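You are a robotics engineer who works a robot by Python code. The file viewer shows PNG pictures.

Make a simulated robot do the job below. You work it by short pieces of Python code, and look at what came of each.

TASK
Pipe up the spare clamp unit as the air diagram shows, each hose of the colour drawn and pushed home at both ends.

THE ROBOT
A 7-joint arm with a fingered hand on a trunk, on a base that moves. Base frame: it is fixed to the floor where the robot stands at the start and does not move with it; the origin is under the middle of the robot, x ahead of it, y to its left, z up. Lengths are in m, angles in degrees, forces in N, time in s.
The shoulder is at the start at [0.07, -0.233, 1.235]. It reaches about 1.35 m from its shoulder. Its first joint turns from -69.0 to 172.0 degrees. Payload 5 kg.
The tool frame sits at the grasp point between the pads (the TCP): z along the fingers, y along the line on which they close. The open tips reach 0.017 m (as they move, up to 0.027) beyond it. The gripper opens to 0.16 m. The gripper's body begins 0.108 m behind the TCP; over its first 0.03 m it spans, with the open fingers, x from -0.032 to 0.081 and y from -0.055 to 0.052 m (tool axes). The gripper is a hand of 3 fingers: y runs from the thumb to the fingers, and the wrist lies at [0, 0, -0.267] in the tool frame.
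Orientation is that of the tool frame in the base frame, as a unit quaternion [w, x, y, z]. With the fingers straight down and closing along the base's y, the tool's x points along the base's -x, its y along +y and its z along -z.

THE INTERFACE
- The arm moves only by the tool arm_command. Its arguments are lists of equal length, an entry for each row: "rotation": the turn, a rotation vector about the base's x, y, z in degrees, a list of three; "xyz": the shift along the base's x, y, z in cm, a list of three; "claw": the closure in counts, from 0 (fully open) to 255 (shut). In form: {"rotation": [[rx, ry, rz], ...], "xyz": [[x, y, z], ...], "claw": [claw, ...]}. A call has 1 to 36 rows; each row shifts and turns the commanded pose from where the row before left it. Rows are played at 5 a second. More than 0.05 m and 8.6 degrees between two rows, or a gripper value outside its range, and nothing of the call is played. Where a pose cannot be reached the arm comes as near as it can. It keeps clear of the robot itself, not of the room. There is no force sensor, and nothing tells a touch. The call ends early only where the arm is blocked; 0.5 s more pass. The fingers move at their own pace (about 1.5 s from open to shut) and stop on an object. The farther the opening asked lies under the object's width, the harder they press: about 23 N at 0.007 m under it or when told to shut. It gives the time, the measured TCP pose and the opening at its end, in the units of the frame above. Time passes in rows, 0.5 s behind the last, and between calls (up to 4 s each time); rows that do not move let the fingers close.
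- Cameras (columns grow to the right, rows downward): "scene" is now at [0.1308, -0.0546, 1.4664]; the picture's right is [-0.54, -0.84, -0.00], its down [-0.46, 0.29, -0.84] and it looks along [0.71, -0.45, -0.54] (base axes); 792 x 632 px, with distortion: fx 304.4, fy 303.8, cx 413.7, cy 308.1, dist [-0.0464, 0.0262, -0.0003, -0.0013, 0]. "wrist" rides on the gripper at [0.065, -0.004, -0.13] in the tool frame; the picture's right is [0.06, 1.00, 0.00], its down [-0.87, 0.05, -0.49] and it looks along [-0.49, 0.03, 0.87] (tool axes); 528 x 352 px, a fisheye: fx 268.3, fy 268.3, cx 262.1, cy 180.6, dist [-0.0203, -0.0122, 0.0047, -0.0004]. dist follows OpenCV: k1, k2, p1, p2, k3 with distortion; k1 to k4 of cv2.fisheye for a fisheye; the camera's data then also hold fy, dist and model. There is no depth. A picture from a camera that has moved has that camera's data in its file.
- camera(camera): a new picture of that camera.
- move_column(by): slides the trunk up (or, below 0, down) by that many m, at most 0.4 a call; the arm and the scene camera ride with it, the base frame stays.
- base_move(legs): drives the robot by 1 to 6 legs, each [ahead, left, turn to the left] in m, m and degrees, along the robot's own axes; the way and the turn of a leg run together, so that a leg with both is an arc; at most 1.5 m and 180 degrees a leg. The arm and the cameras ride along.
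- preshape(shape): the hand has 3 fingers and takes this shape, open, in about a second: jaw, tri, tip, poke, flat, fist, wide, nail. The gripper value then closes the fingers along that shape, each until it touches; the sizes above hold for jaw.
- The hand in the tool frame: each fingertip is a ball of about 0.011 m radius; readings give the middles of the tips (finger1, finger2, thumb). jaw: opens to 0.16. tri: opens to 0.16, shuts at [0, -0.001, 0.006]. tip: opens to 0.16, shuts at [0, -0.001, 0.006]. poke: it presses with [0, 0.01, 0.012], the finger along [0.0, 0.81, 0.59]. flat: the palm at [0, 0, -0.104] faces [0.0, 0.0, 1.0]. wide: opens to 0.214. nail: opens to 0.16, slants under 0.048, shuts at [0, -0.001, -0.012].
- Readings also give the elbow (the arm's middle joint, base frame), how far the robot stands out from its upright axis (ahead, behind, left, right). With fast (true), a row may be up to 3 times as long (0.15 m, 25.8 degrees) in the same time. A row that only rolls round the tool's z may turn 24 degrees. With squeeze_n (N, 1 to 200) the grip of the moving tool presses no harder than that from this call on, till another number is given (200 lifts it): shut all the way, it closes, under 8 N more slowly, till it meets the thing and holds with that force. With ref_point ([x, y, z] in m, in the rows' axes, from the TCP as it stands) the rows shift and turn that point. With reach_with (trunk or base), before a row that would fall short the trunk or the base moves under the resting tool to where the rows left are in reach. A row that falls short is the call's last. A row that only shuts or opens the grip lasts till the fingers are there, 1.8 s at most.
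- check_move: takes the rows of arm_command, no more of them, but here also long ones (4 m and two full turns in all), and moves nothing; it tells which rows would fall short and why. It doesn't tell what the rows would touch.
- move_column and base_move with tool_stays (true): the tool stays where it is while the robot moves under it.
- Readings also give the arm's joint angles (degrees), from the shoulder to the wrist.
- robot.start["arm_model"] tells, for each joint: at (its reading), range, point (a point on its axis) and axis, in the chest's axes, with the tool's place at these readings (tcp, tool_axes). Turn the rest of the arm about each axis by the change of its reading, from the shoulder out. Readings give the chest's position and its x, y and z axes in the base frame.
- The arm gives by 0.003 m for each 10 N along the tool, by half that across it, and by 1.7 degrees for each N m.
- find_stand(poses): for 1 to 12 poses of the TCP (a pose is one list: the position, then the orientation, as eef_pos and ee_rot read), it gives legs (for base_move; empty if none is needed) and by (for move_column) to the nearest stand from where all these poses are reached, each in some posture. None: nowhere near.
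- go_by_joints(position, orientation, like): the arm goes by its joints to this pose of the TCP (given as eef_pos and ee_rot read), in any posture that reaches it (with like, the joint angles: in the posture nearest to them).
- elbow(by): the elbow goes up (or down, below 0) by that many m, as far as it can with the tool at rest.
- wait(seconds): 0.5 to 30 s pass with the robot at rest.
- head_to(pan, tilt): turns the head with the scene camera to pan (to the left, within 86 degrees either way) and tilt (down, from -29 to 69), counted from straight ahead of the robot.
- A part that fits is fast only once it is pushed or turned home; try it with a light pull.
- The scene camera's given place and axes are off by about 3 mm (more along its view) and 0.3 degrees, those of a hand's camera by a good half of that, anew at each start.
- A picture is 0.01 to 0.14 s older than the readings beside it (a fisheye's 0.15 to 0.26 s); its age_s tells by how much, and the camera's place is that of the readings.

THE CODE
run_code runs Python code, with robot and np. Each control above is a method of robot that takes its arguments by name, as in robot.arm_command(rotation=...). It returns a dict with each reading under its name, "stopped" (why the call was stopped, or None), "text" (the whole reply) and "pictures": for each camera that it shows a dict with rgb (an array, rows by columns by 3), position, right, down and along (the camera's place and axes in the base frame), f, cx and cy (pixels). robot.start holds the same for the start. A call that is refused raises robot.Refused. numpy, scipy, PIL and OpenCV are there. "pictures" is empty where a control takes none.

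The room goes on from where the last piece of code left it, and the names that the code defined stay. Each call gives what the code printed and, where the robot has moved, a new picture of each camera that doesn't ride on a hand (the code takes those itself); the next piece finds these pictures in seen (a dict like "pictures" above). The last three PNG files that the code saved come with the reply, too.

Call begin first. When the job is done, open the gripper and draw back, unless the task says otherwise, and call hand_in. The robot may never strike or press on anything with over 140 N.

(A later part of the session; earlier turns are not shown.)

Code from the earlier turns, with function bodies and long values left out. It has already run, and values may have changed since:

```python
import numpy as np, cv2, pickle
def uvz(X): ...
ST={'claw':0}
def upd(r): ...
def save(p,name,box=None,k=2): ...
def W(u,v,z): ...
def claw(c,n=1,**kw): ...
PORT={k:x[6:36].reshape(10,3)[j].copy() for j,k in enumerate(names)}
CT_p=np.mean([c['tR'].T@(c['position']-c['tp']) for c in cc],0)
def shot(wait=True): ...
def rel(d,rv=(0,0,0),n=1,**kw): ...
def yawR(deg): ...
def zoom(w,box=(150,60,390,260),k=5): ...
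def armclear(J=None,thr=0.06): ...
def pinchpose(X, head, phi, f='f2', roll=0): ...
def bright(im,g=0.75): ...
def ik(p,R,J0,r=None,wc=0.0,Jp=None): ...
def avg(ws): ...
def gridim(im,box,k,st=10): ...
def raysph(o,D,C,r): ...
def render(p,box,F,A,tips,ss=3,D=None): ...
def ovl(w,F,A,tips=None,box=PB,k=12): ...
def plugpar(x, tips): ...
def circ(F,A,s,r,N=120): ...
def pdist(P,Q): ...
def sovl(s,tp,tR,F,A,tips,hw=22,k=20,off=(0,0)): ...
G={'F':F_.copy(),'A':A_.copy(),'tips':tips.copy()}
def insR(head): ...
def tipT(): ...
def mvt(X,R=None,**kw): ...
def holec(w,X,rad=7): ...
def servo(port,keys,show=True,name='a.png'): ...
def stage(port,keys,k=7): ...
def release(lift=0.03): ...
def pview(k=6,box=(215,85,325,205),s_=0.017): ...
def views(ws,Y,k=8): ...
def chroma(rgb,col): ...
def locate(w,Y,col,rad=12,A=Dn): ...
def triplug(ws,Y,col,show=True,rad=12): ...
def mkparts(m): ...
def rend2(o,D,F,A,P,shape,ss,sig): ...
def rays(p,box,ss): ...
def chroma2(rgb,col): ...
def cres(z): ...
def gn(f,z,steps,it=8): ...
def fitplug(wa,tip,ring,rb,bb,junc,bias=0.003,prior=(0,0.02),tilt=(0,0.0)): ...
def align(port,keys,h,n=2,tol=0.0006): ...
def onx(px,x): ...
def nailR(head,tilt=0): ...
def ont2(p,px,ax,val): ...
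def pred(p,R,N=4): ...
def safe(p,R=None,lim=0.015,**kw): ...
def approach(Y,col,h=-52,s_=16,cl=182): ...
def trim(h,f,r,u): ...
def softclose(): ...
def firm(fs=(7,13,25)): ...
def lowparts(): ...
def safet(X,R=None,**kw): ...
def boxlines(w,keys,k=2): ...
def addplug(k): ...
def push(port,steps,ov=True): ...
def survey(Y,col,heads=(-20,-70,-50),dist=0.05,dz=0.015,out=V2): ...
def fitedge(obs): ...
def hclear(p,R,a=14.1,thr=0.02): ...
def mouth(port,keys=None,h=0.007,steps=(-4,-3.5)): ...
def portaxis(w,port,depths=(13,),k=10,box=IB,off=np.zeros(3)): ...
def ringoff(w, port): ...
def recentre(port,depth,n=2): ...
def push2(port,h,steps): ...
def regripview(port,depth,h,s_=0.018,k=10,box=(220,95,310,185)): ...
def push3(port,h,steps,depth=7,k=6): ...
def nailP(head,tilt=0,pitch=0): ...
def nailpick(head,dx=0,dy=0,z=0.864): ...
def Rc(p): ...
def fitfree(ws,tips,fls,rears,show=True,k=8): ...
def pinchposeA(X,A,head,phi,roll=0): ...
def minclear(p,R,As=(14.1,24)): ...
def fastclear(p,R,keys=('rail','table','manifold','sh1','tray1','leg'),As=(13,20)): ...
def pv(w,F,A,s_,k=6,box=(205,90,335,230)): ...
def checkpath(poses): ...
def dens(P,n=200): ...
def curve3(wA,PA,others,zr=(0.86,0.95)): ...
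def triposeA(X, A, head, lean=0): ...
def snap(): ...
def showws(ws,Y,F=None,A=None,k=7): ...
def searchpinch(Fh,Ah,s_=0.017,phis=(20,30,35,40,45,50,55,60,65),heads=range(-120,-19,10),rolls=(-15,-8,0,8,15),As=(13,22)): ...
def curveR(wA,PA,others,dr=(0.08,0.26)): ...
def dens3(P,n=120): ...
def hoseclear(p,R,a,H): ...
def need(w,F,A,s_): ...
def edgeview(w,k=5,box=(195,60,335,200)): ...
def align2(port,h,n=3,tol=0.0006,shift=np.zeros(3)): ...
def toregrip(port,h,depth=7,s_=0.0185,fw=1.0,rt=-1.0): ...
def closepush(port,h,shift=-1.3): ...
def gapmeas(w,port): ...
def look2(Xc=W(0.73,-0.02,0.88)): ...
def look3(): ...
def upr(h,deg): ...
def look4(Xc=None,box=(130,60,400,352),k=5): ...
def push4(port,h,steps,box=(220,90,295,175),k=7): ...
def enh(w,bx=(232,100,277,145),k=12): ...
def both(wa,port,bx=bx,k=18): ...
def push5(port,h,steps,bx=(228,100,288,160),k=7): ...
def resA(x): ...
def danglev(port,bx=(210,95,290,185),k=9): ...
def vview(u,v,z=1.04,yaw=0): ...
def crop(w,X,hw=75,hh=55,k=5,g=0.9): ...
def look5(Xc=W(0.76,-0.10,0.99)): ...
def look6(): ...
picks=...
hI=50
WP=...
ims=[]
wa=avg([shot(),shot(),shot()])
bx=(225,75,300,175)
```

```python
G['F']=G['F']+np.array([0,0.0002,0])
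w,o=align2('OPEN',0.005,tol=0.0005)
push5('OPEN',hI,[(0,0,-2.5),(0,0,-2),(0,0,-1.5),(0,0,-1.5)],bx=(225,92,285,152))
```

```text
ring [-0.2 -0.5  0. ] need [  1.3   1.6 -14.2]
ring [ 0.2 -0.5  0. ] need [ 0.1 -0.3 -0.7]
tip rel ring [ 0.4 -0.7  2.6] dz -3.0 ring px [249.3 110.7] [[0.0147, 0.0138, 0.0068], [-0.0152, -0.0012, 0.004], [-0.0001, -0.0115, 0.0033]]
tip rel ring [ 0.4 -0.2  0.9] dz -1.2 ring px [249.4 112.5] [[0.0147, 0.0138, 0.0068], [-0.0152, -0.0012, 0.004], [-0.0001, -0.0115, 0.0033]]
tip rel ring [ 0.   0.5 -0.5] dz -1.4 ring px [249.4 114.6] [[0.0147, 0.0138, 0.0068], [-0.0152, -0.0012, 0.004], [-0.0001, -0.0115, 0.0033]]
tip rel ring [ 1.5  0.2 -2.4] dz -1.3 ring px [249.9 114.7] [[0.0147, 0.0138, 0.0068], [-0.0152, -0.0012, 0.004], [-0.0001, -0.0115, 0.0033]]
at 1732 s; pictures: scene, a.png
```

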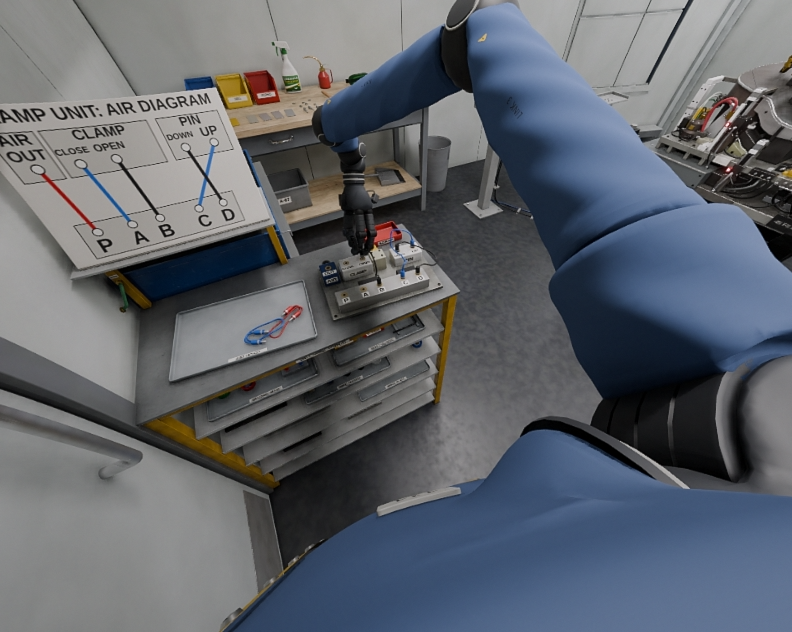

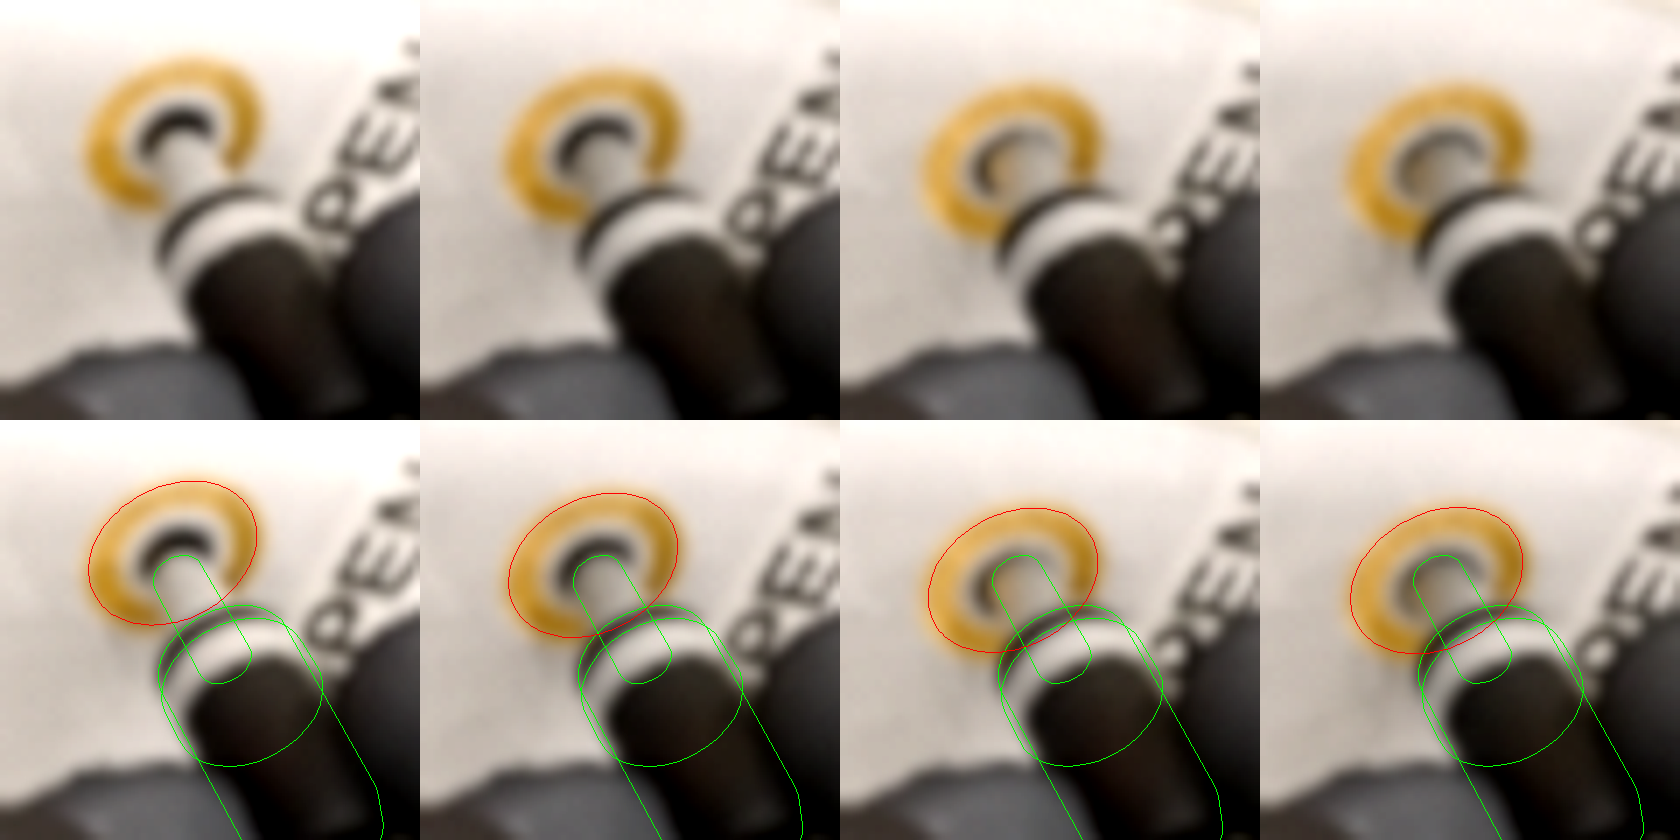

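```python
push5('OPEN',hI,[(0,0,-1.5),(0.3,0,-1.5),(0,0,-2),(0,0,-2)],bx=(225,92,285,152))
```

```text
tip rel ring [ 0.9 -0.3 -3.3] dz -0.8 ring px [251.4 115.7] [[0.0147, 0.0138, 0.0068], [-0.0152, -0.0012, 0.004], [-0.0001, -0.0115, 0.0033]]
tip rel ring [ 0.   0.1 -3.2] dz -1.3 ring px [251.4 116.7] [[0.0147, 0.0138, 0.0068], [-0.0152, -0.0012, 0.004], [-0.0001, -0.0115, 0.0033]]
tip rel ring [ 0.7  0.3 -6.3] dz -3.0 ring px [252.3 119.1] [[0.0147, 0.0138, 0.0068], [-0.0152, -0.0016, 0.0039], [-0.0001, -0.0115, 0.0033]]
tip rel ring [ 0.4  0.3 -7.2] dz -0.4 ring px [252.9 120.2] [[0.0147, 0.0138, 0.0068], [-0.0152, -0.0016, 0.0039], [-0.0001, -0.0115, 0.0033]]
at 1738 s; pictures: scene, a.png
```

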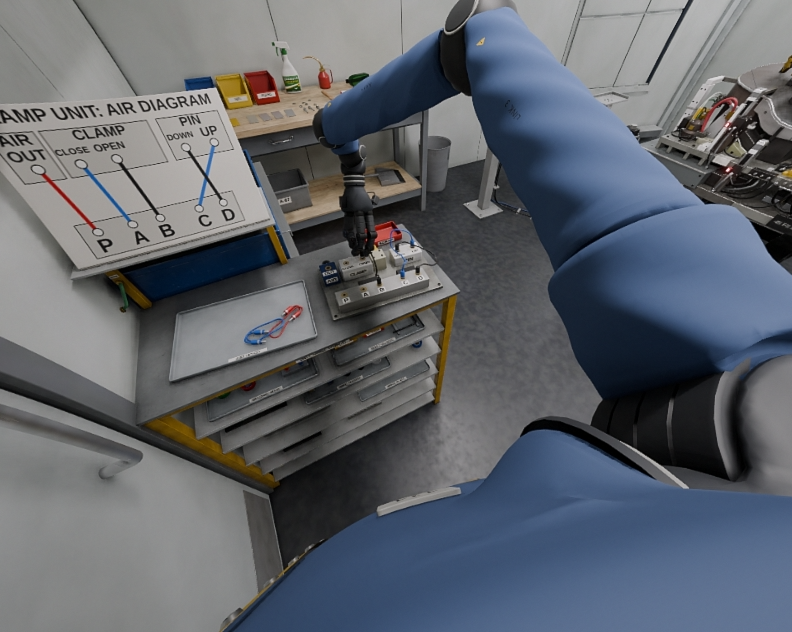

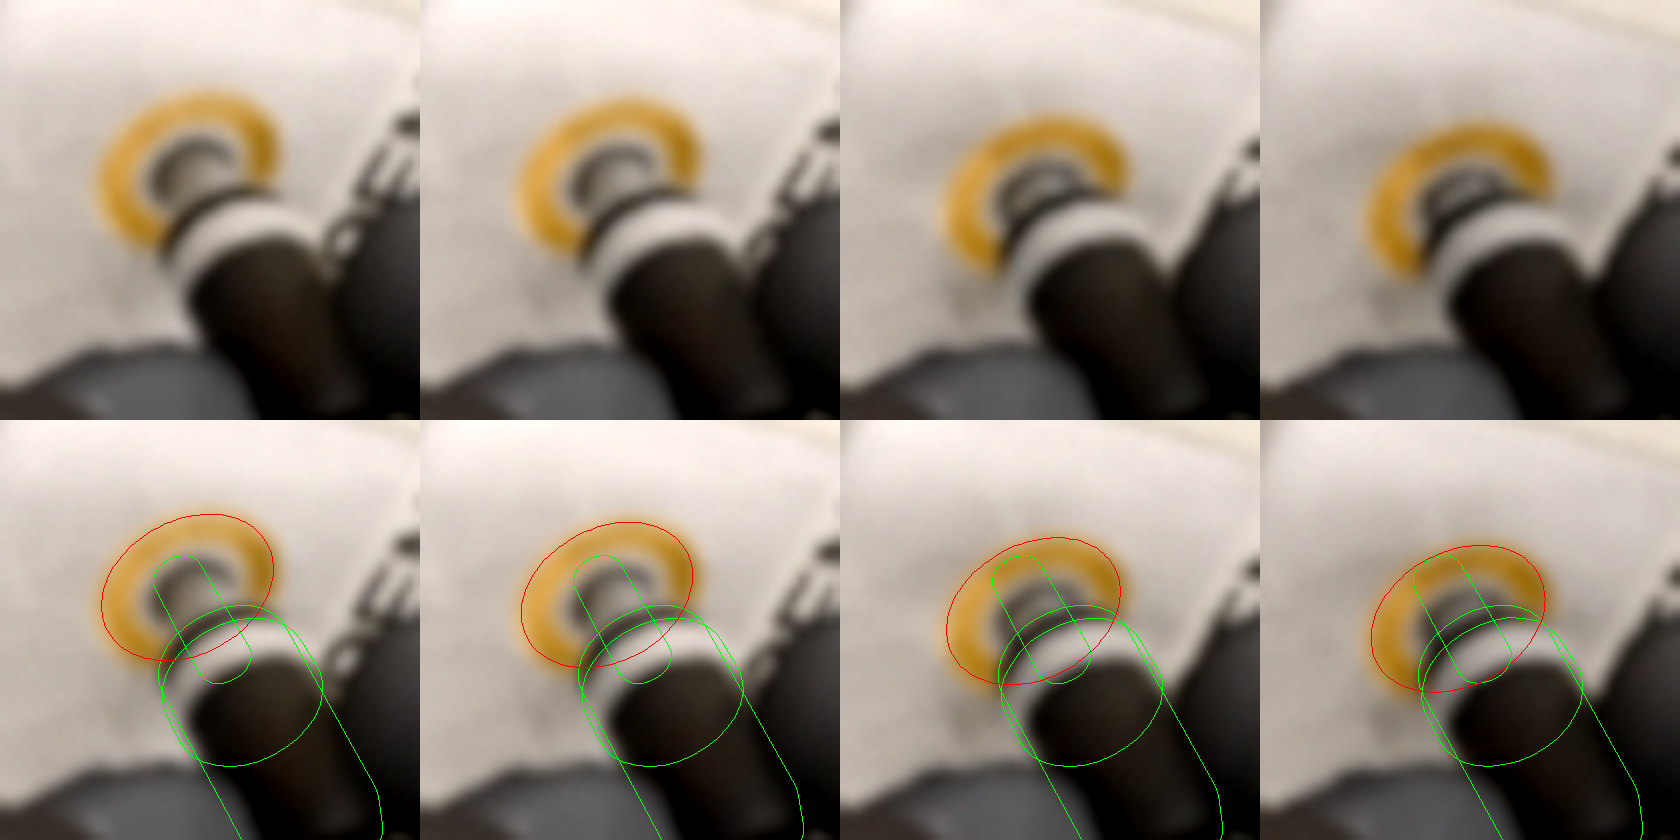

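```python
claw(255,n=2,squeeze_n=30)
push5('OPEN',hI,[(0,0,-2.5),(0,-0.3,-2.5),(0,-0.3,-2.5)],bx=(228,100,298,175),k=8)
```

```text
claw 255 w 0.0005 [[0.0147, 0.0138, 0.0068], [-0.0152, -0.0016, 0.0039], [-0.0001, -0.0115, 0.0033]]
tip rel ring [  1.5   0.2 -10.2] dz -1.3 ring px [254.1 121.9] [[0.0147, 0.0138, 0.0068], [-0.0152, -0.0016, 0.0039], [-0.0003, -0.0098, 0.0031]]
tip rel ring [ 0.  -0.2 -9.4] dz -1.4 ring px [255.1 122.2] [[0.0147, 0.0138, 0.0068], [-0.0152, -0.0016, 0.0039], [-0.0003, -0.0098, 0.0031]]
tip rel ring [  0.3  -0.4 -13.3] dz -4.7 ring px [257.3 125.5] [[0.0147, 0.0138, 0.0068], [-0.0152, -0.0016, 0.0039], [-0.0003, -0.0098, 0.0031]]
at 1743 s; pictures: scene, a.png
```

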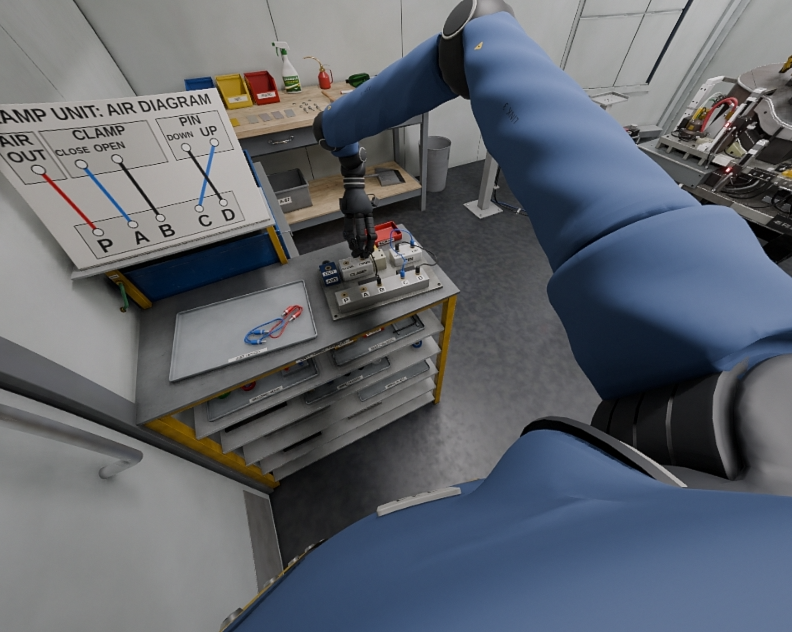

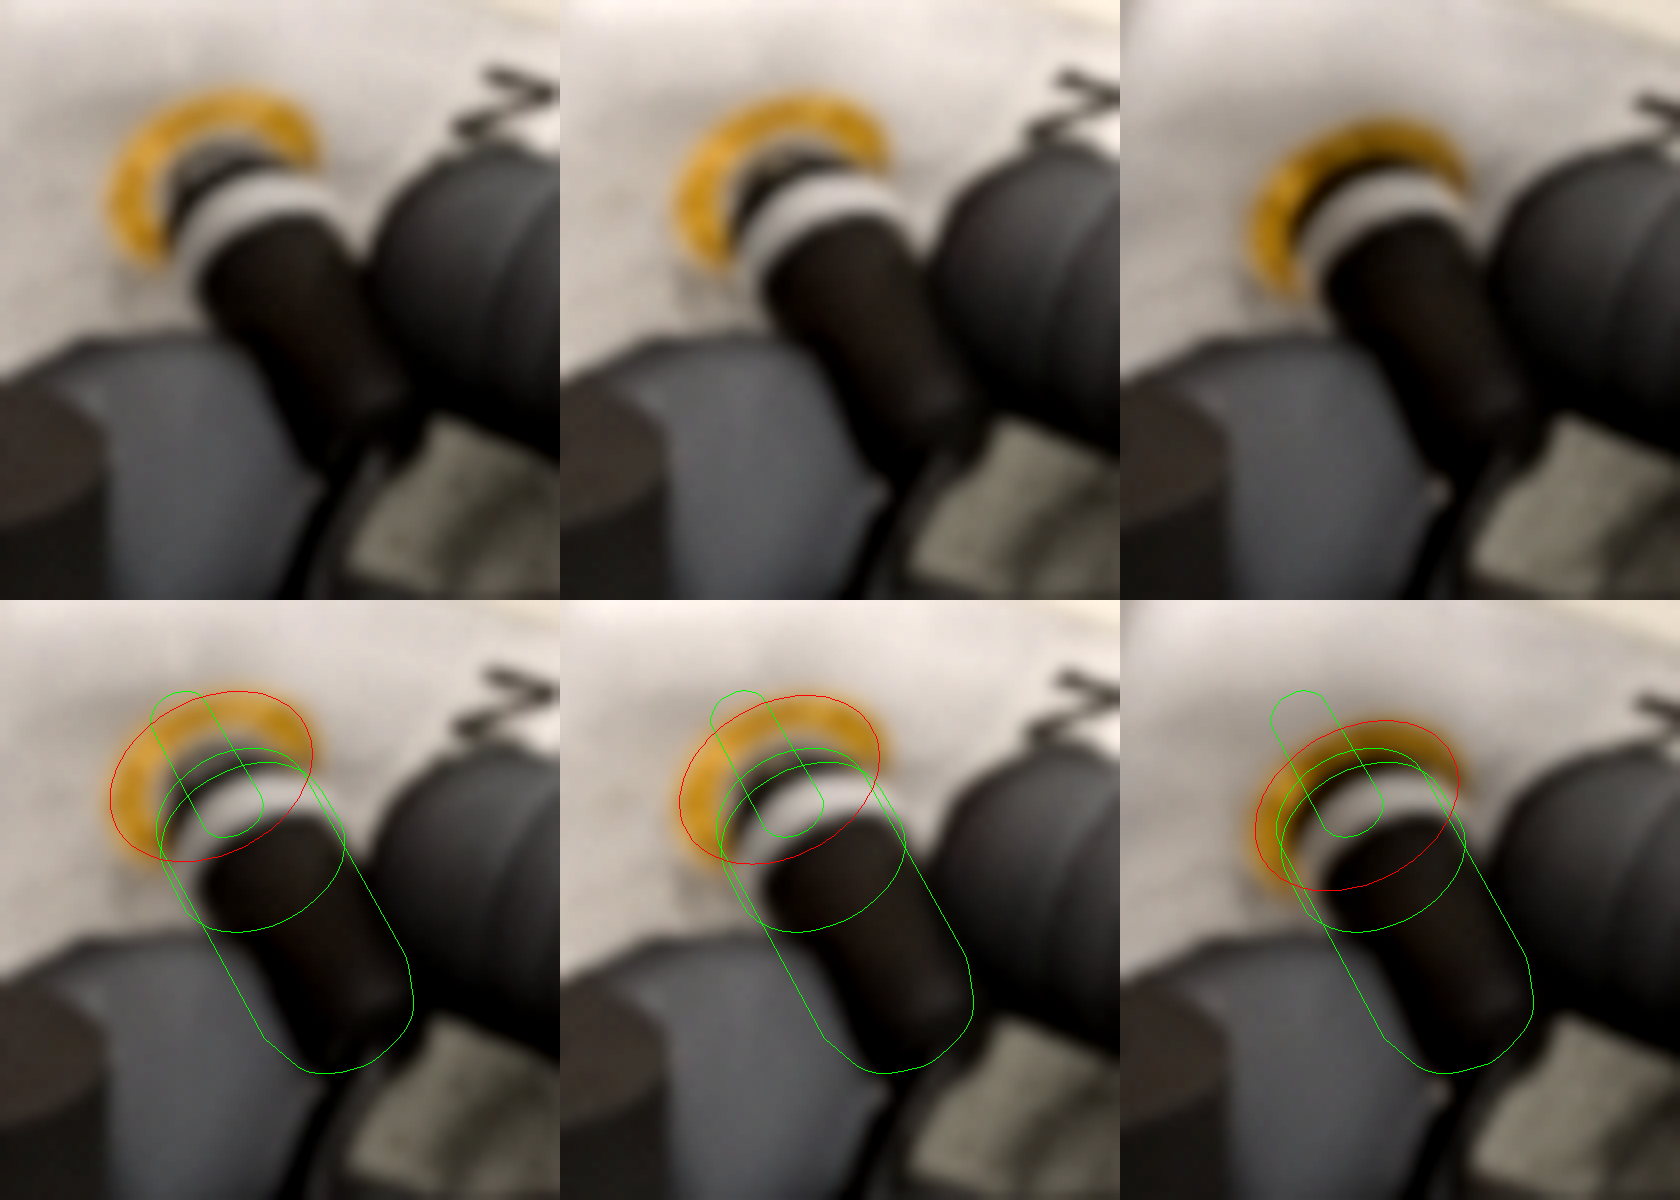

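```python
push5('OPEN',hI,[(0,0,-1.5),(0,0,-1.5),(0,0,-1.5)],bx=(235,105,285,150),k=11)
```

```text
tip rel ring [ -0.1  -0.7 -14.4] dz 0.0 ring px [258.5 126.7] [[0.0147, 0.0138, 0.0068], [-0.0152, -0.0016, 0.0039], [-0.0003, -0.0098, 0.0031]]
tip rel ring [ -0.1  -0.6 -15. ] dz -0.7 ring px [258.7 127.4] [[0.0147, 0.0138, 0.0068], [-0.0152, -0.0016, 0.0039], [-0.0001, -0.0104, 0.0027]]
tip rel ring [  0.3  -1.  -16. ] dz -0.7 ring px [259.7 127.8] [[0.0154, 0.0149, 0.0063], [-0.014, -0.0012, 0.0036], [-0.0001, -0.0104, 0.0027]]
at 1748 s; pictures: scene, a.png
```

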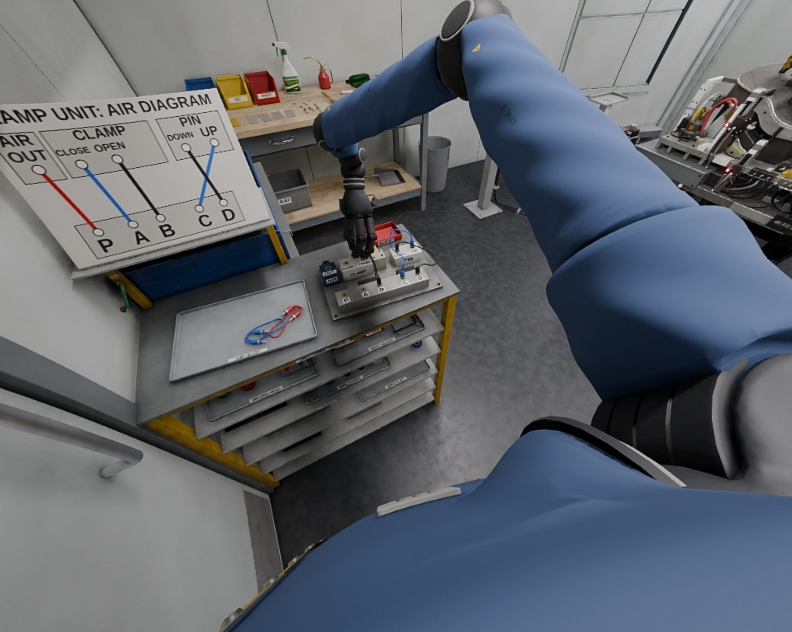

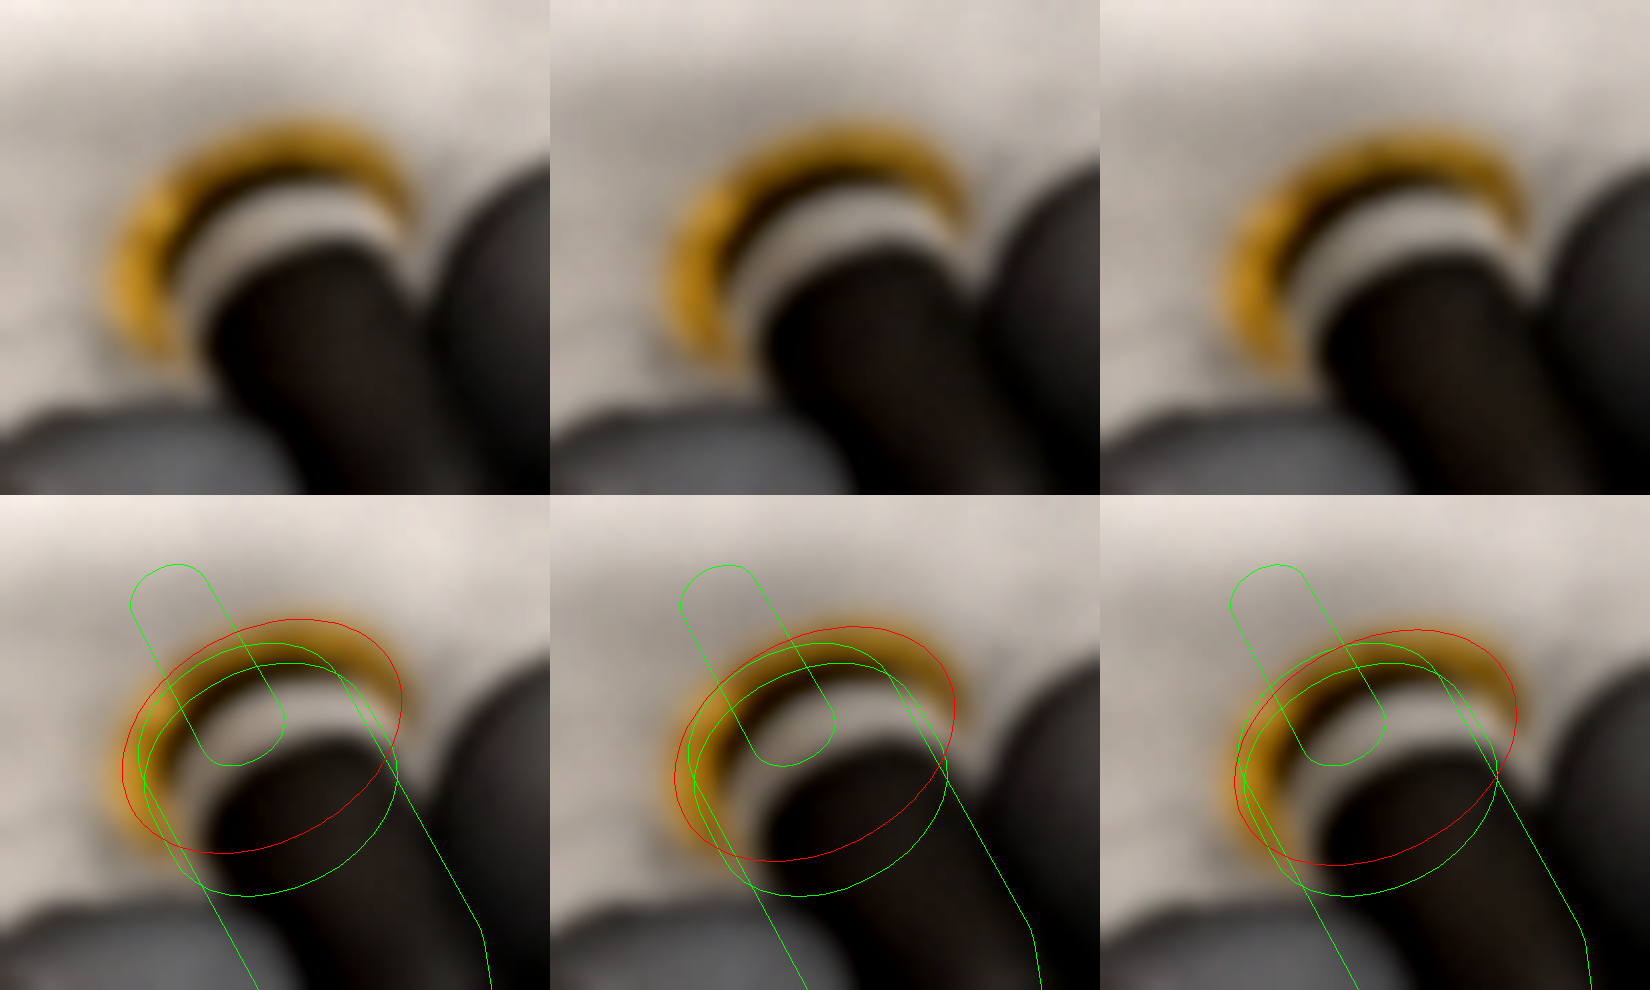

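```python
push5('OPEN',hI,[(0,0.6,5),(0,0,3),(0,0,-7)],bx=(235,100,285,145),k=11)
```

```text
tip rel ring [ -0.6  -0.8 -14.2] dz 1.2 ring px [258.9 127.1] [[0.0154, 0.0149, 0.0063], [-0.0146, -0.0026, 0.0041], [-0.0001, -0.0104, 0.0027]]
tip rel ring [  1.3  -0.5 -14.8] dz 1.2 ring px [257.6 126. ] [[0.0151, 0.0133, 0.0072], [-0.0146, -0.0026, 0.0041], [-0.0004, -0.0098, 0.0027]]
tip rel ring [  0.8  -0.7 -15.6] dz -1.7 ring px [258.6 127.1] [[0.0151, 0.0133, 0.0072], [-0.0146, -0.0026, 0.0041], [-0.0001, -0.0107, 0.0022]]
at 1753 s; pictures: scene, a.png
```

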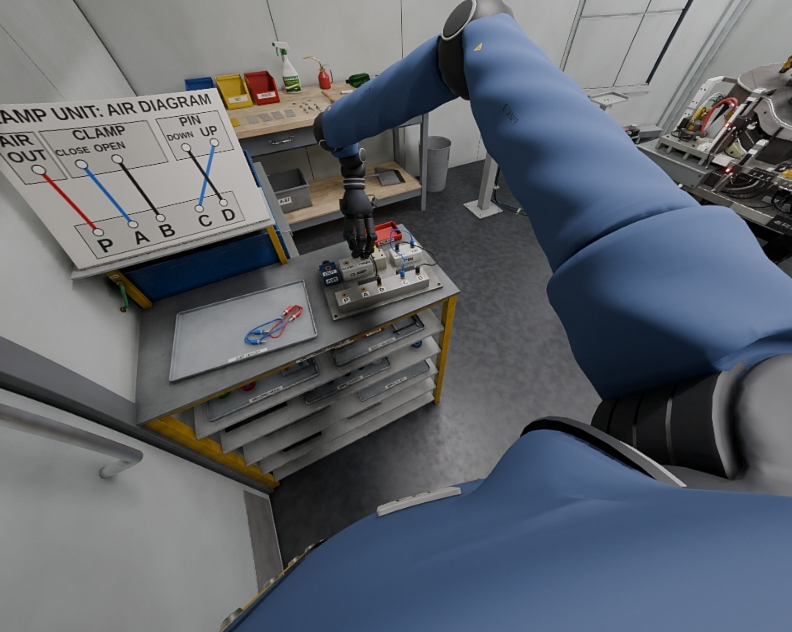

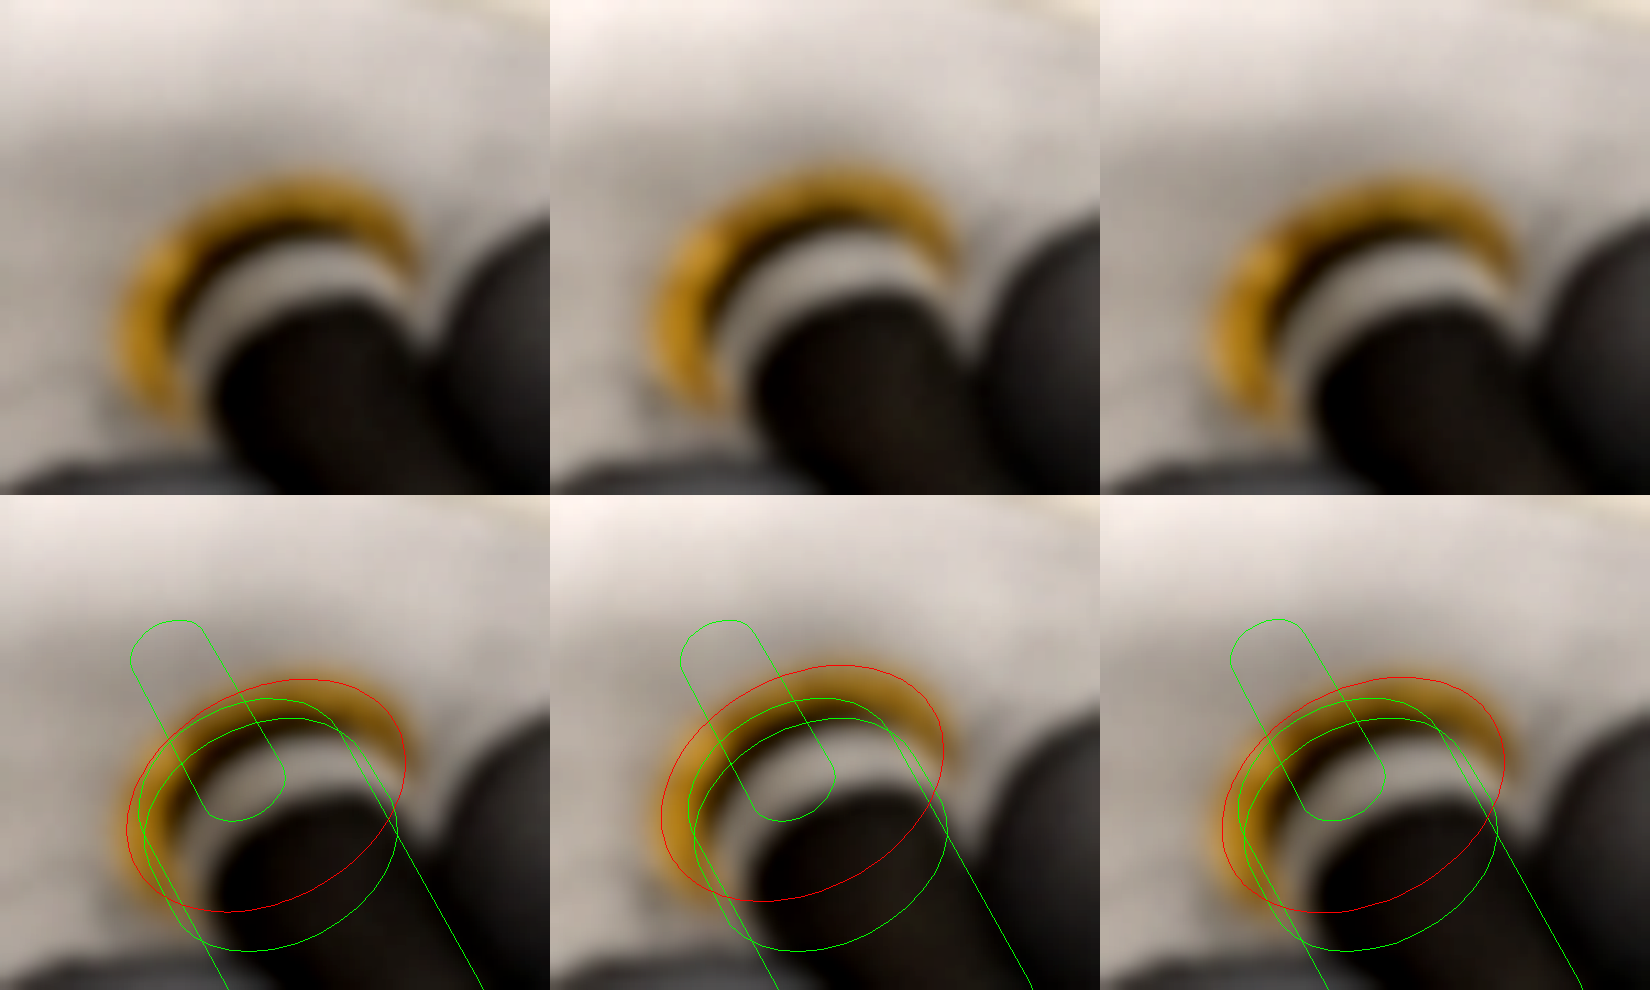

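```python
rel([0,0,0.0035],n=2); claw(255,n=2,squeeze_n=5)
upd(robot.arm_command(rotation=[[0,0,0]]*7,xyz=[[0,0,0.1]]*2+[[0,0,0.2]]*5,claw=[240,234,228,220,212,204,196])); ST['claw']=196
addplug('OPEN')
save(look4(box=(150,40,420,332)),'a.png',k=1.3)
```

```text
claw 255 w 0.0 [[0.0157, 0.0154, 0.0079], [-0.0144, -0.0001, 0.0042], [0.0007, -0.0108, 0.0031]]
at 1757 s; pictures: scene, a.png
```

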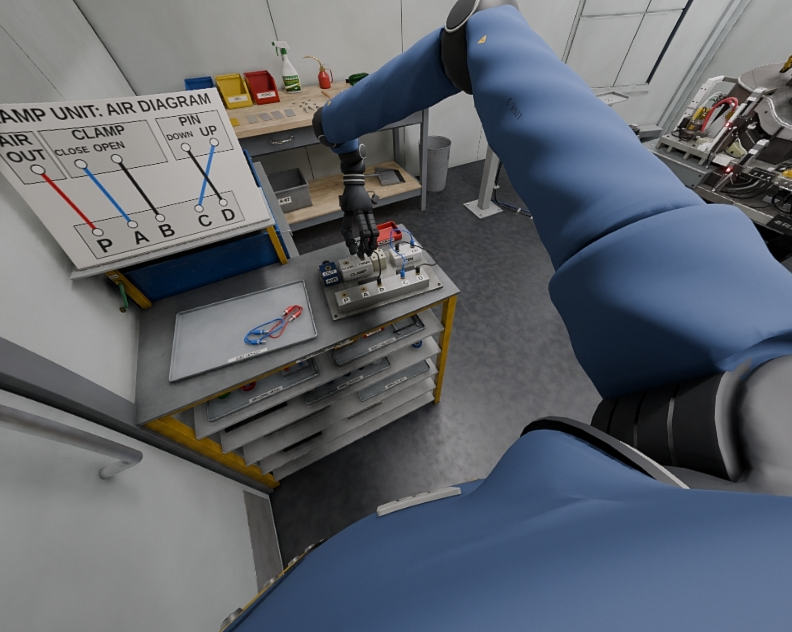

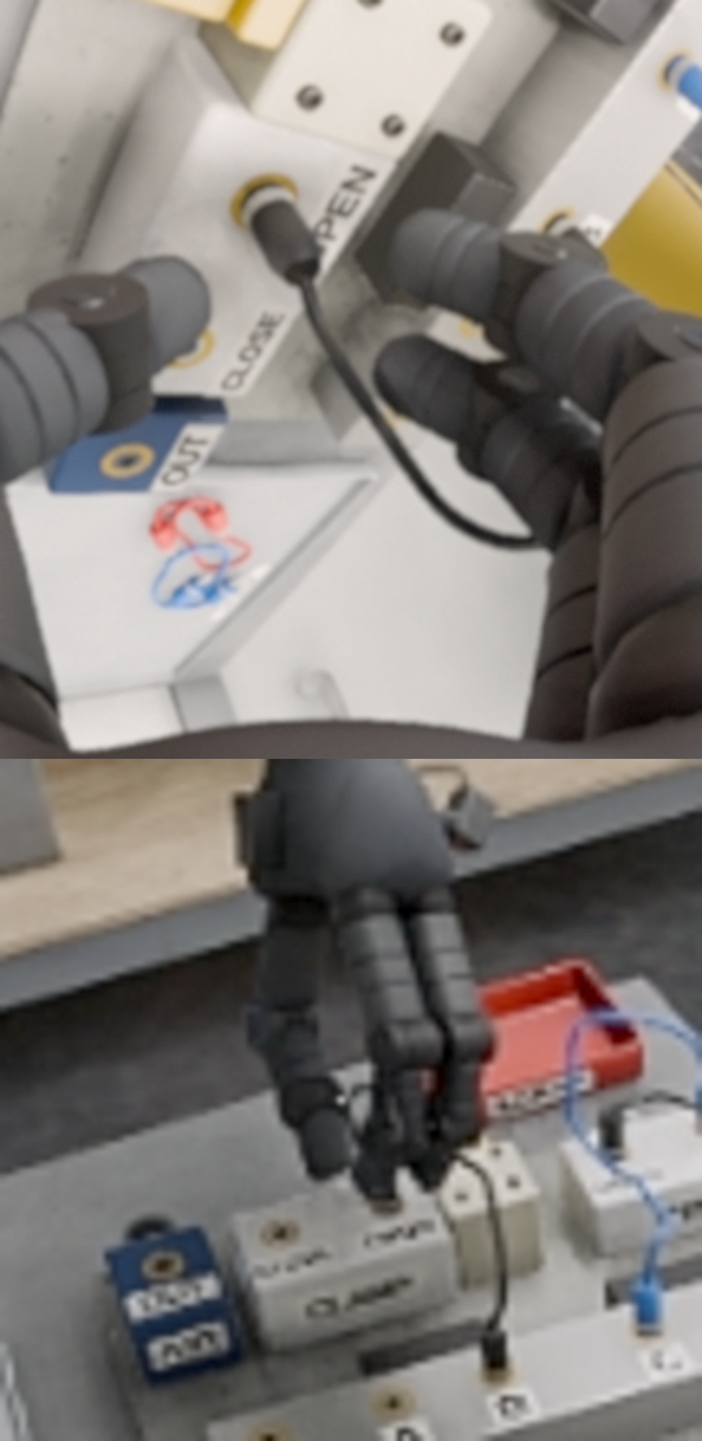

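```python
tR=ST['R']; bk=tR[:,0].copy(); bk[2]=0; bk/=np.linalg.norm(bk); print(uvz(bk)); ims=[]
for d in (bk*0.018+[0,0,0.004]+tR[:,1]*0.003, bk*0.02+[0,0,0.012], bk*0.005+[0,0,0.05]):
    rel(d,n=4); ims.append(look4(box=(150,40,420,332)))
save(np.hstack(ims),'a.png',k=1)
```

```text
[-0.9598 -0.2808  0.    ]
at 1762 s; pictures: scene, a.png
```

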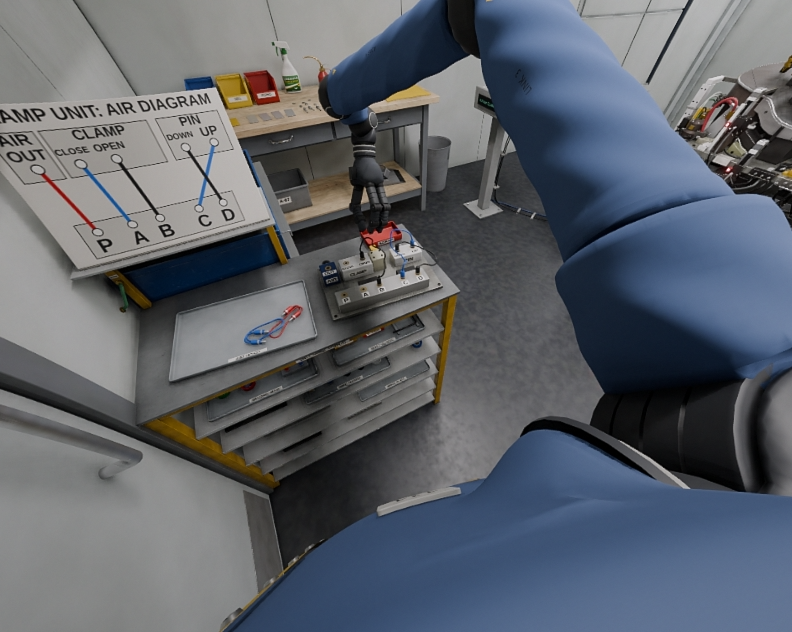

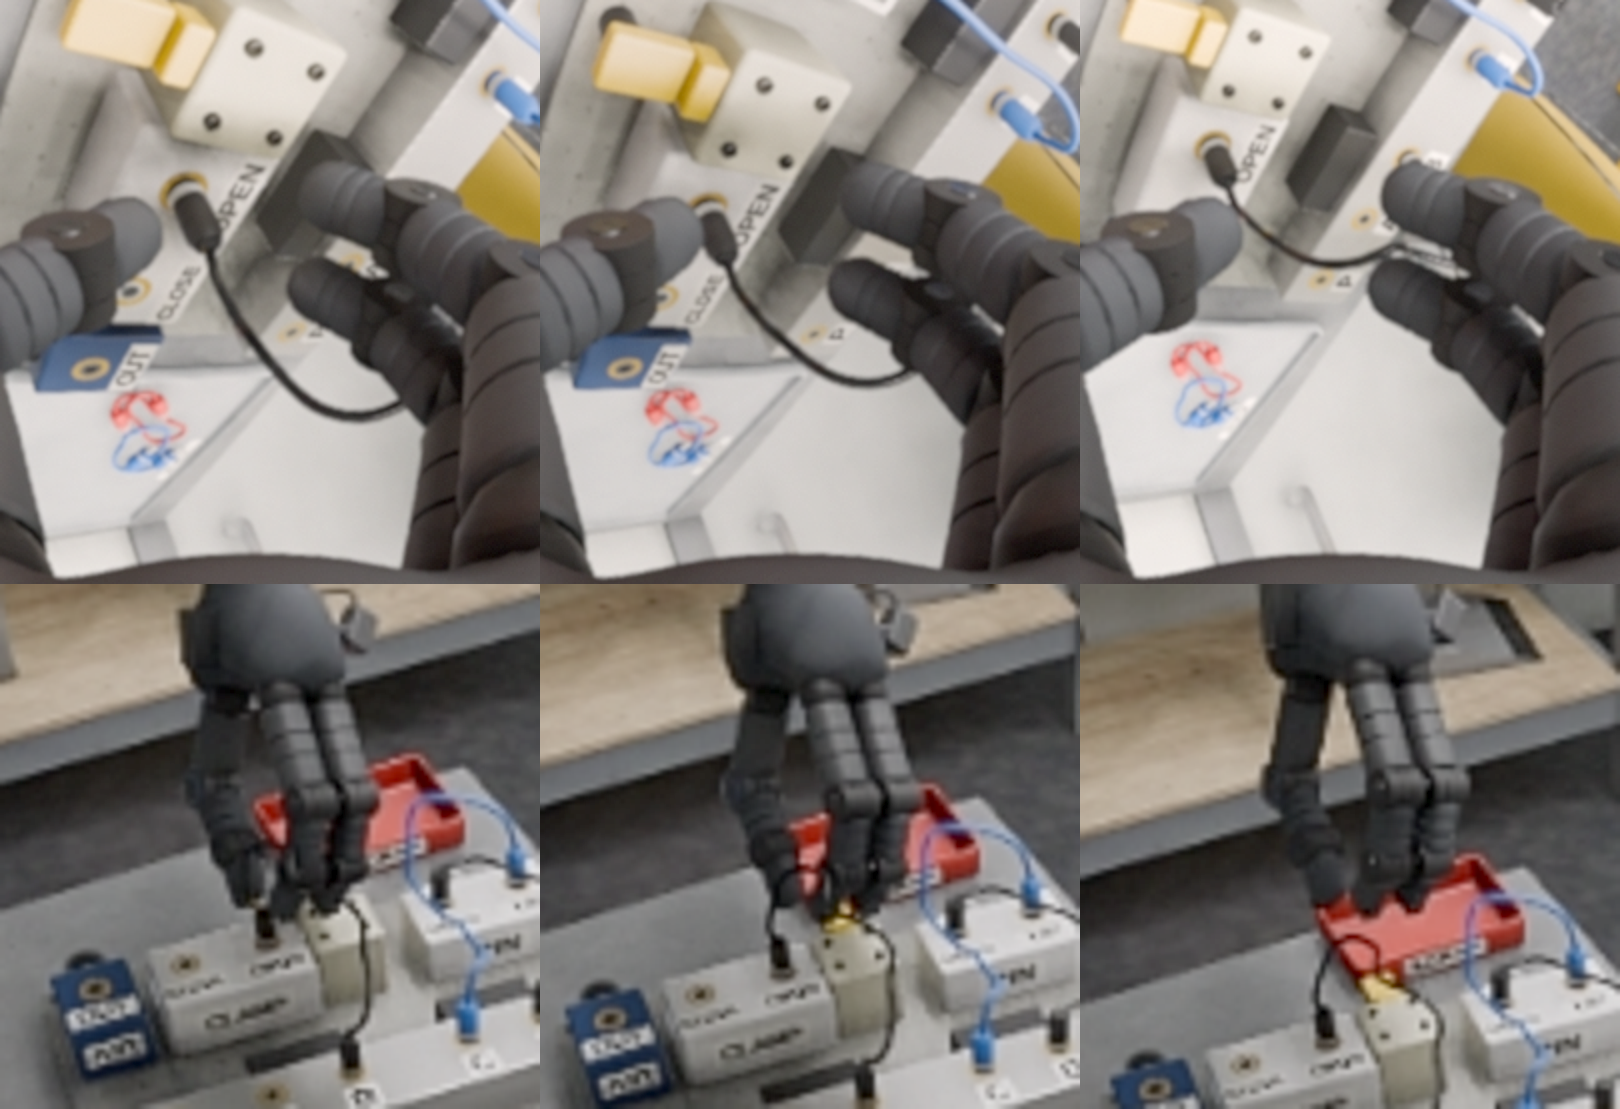

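```python
rel([0,0,0.05],n=3); claw(170)
wv1=vview(0.74,-0.20,z=1.10,yaw=80); wv2=vview(0.80,-0.16,z=1.09,yaw=30); wv3=vview(0.86,-0.15,z=1.09,yaw=-20)
Xc=W(0.74,-0.15,0.97)
save(np.hstack([crop(w_,Xc,hw=70,hh=90,k=4) for w_ in (wv1,wv2,wv3)]),'a.png',k=1)
```

```text
claw 170 w 0.0534 [[0.0146, 0.0372, 0.0061], [-0.0152, 0.0371, 0.006], [0.0004, -0.0385, 0.0048]]
at [ 0.6135 -0.457   1.0981] err mm [-1.7  0.3 -1.9] deg 0.5 w 0.0535 J [119.9, 30.0, -122.9, 94.6, -70.9, 23.9, -17.8]
at [ 0.6843 -0.4413  1.0913] err mm [-1.4  0.8  1.3] deg 0.4 w 0.0535 J [118.4, 27.9, -118.5, 99.9, -71.9, 21.7, 40.8]
at [ 0.745  -0.4554  1.0886] err mm [-0.2 -0.6 -1.4] deg 0.2 w 0.0535 J [118.1, 23.1, -117.8, 99.6, -70.1, 22.5, 95.7]
at 1773 s; pictures: scene, a.png
```

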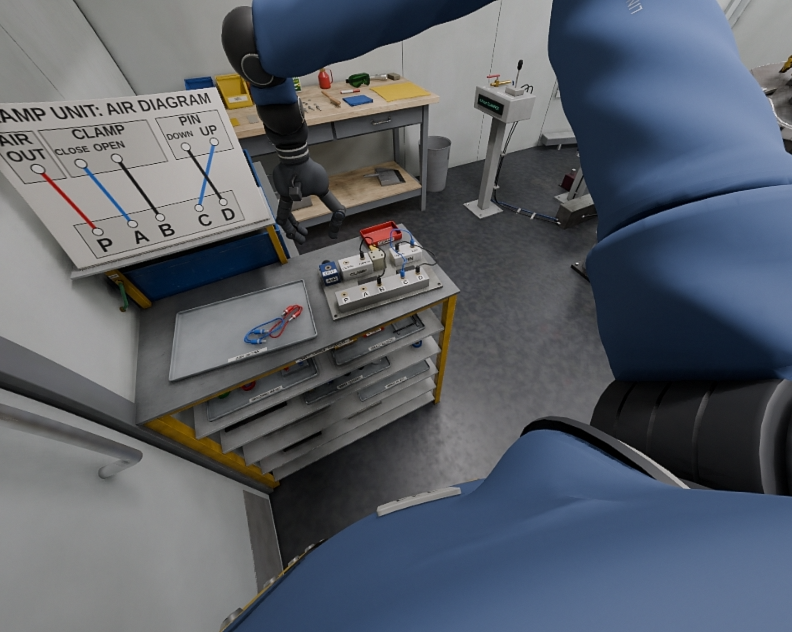

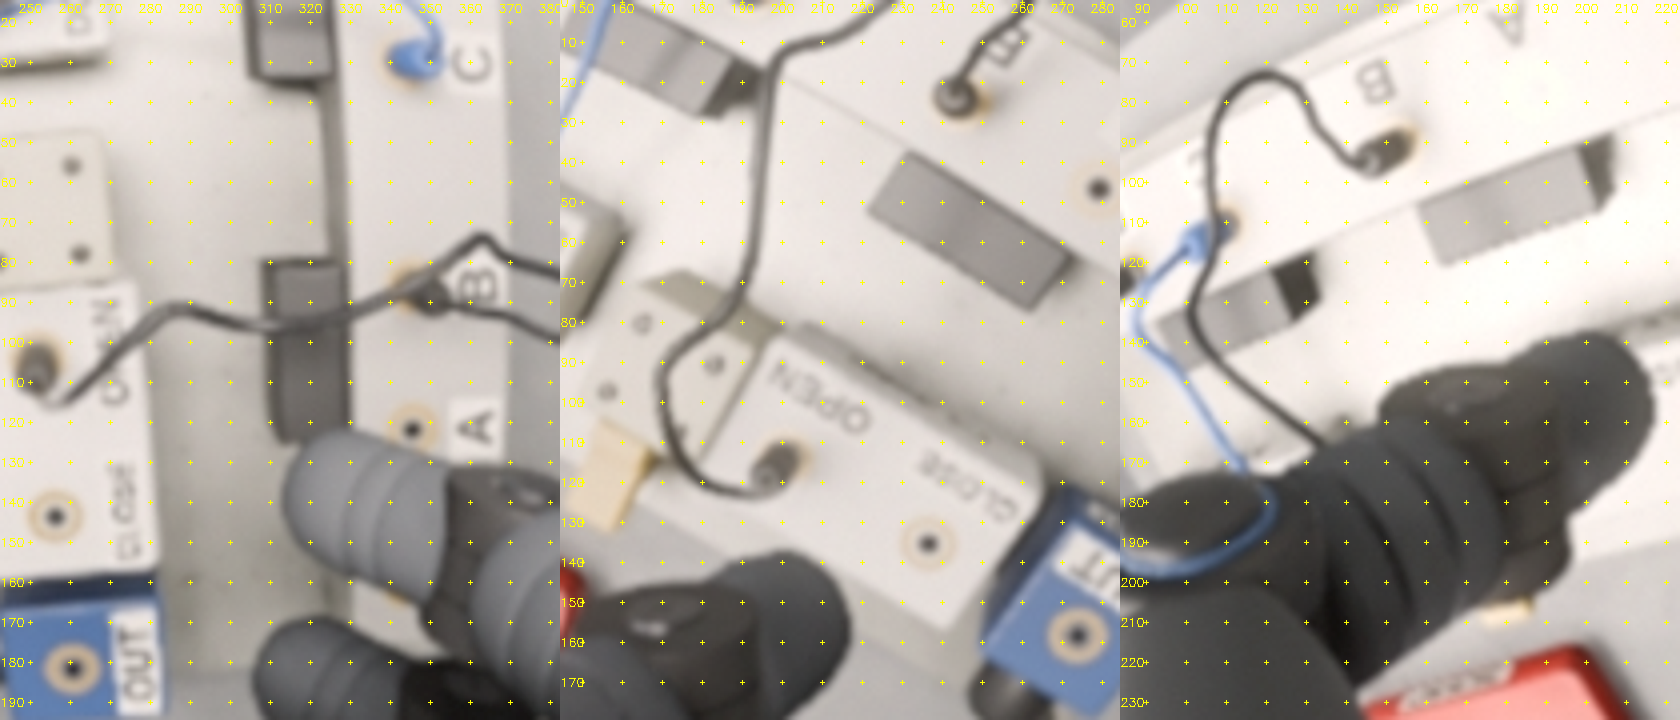

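```python
A3=[(143,95),(132,86),(128,77),(120,73),(111,78),(106,90),(107,112),(103,125),(102,134),(110,147),(122,157),(134,166)]
A1=[(352,90),(368,93),(380,98),(392,100),(396,92),(385,84),(368,80),(363,74),(350,84),(332,92),(310,96),(286,92),(276,99),(265,110),(256,115)]
A2=[(243,22),(250,10),(258,3),(250,-8),(230,-3),(215,8),(200,12),(196,30),(194,50),(191,70),(185,80),(173,87),(170,97),(174,113),(183,121),(194,123)]
HBK=curveR(wv2,A2[5:],[(wv1,A1)],dr=(0.15,0.35))
HB0=curveR(wv3,A3[:6],[(wv1,A1[:9])],dr=(0.15,0.4))
HBLACK=dens3(np.vstack([PORT['B']+[0,0,0.026],HB0,HBK,PORT['OPEN']+[0,0,0.026]]))
```

```text
(215, 8) [ 0.7119 -0.0982  0.9918] 0.1
(200, 12) [ 0.7048 -0.1074  1.0011] 0.2
(196, 30) [ 0.7119 -0.1221  1.0077] 0.1
(194, 50) [ 0.7189 -0.1378  1.0058] 0.2
(191, 70) [ 0.7239 -0.1558  0.9967] 0.2
(185, 80) [ 0.7224 -0.1679  0.9905] 0.2
(173, 87) [ 0.7183 -0.1749  1.0044] 0.1
(170, 97) [ 0.7201 -0.1842  1.0044] 0.2
(174, 113) [ 0.7298 -0.1962  1.0024] 0.5
(183, 121) [ 0.739  -0.2054  0.9859] 0.3
(194, 123) [ 0.748  -0.2108  0.9625] 1.5
(143, 95) [ 0.7332 -0.0959  0.9342] 0.2
(132, 86) [ 0.7342 -0.0807  0.9534] 0.2
(128, 77) [ 0.7231 -0.0679  0.9338] 0.0
(120, 73) [ 0.7237 -0.0603  0.9495] 0.1
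(111, 78) [ 0.7288 -0.0635  0.98  ] 0.2
(106, 90) [ 0.7201 -0.0725  0.9836] 0.1
at 1773 s; pictures: none, as the robot has not moved
```

```python
for phi,head,X in [(60,-90,W(0.69,-0.02,0.925)),(60,-70,W(0.69,-0.02,0.925)),(55,-60,W(0.68,-0.025,0.925)),(60,-45,W(0.66,-0.025,0.925)),(50,-80,W(0.69,-0.025,0.915))]:
    p_,R_=pinchpose(X,head,phi,'f1'); cp=p_+R_@CT_p
    print(phi,head,checkpath([(W(0.80,-0.03,1.08),yawR(0)),(p_+[0,0,0.08],R_),(p_,R_)])[:90],'cam',uvz(cp).round(3),hclear(p_,R_,32,0.03),hoseclear(p_,R_,32,HBLACK))
```

```text
60 -90 would fall short: row 10, 11, 12 (row 10: joint 4 at its end (1 is at the shoulder); short cam [0.71 0.13 0.95] {} (np.float64(16.6), 'f2tip')
60 -70 every row is in reach cam [0.658 0.127 0.95 ] {'manifold': (21.9, 'tnail')} (np.float64(17.9), 'f2nail')
55 -60 every row is in reach cam [0.624 0.112 0.963] {'manifold': (12.6, 'tnail')} (np.float64(19.2), 'f2nail')
60 -45 every row is in reach cam [0.568 0.095 0.95 ] {'manifold': (6.8, 'tnail')} (np.float64(38.5), 'f2nail')
50 -80 every row is in reach cam [0.685 0.119 0.965] {'manifold': (24.5, 'tnail')} (np.float64(10.0), 'f2tip')
at 1773 s; pictures: scene
```

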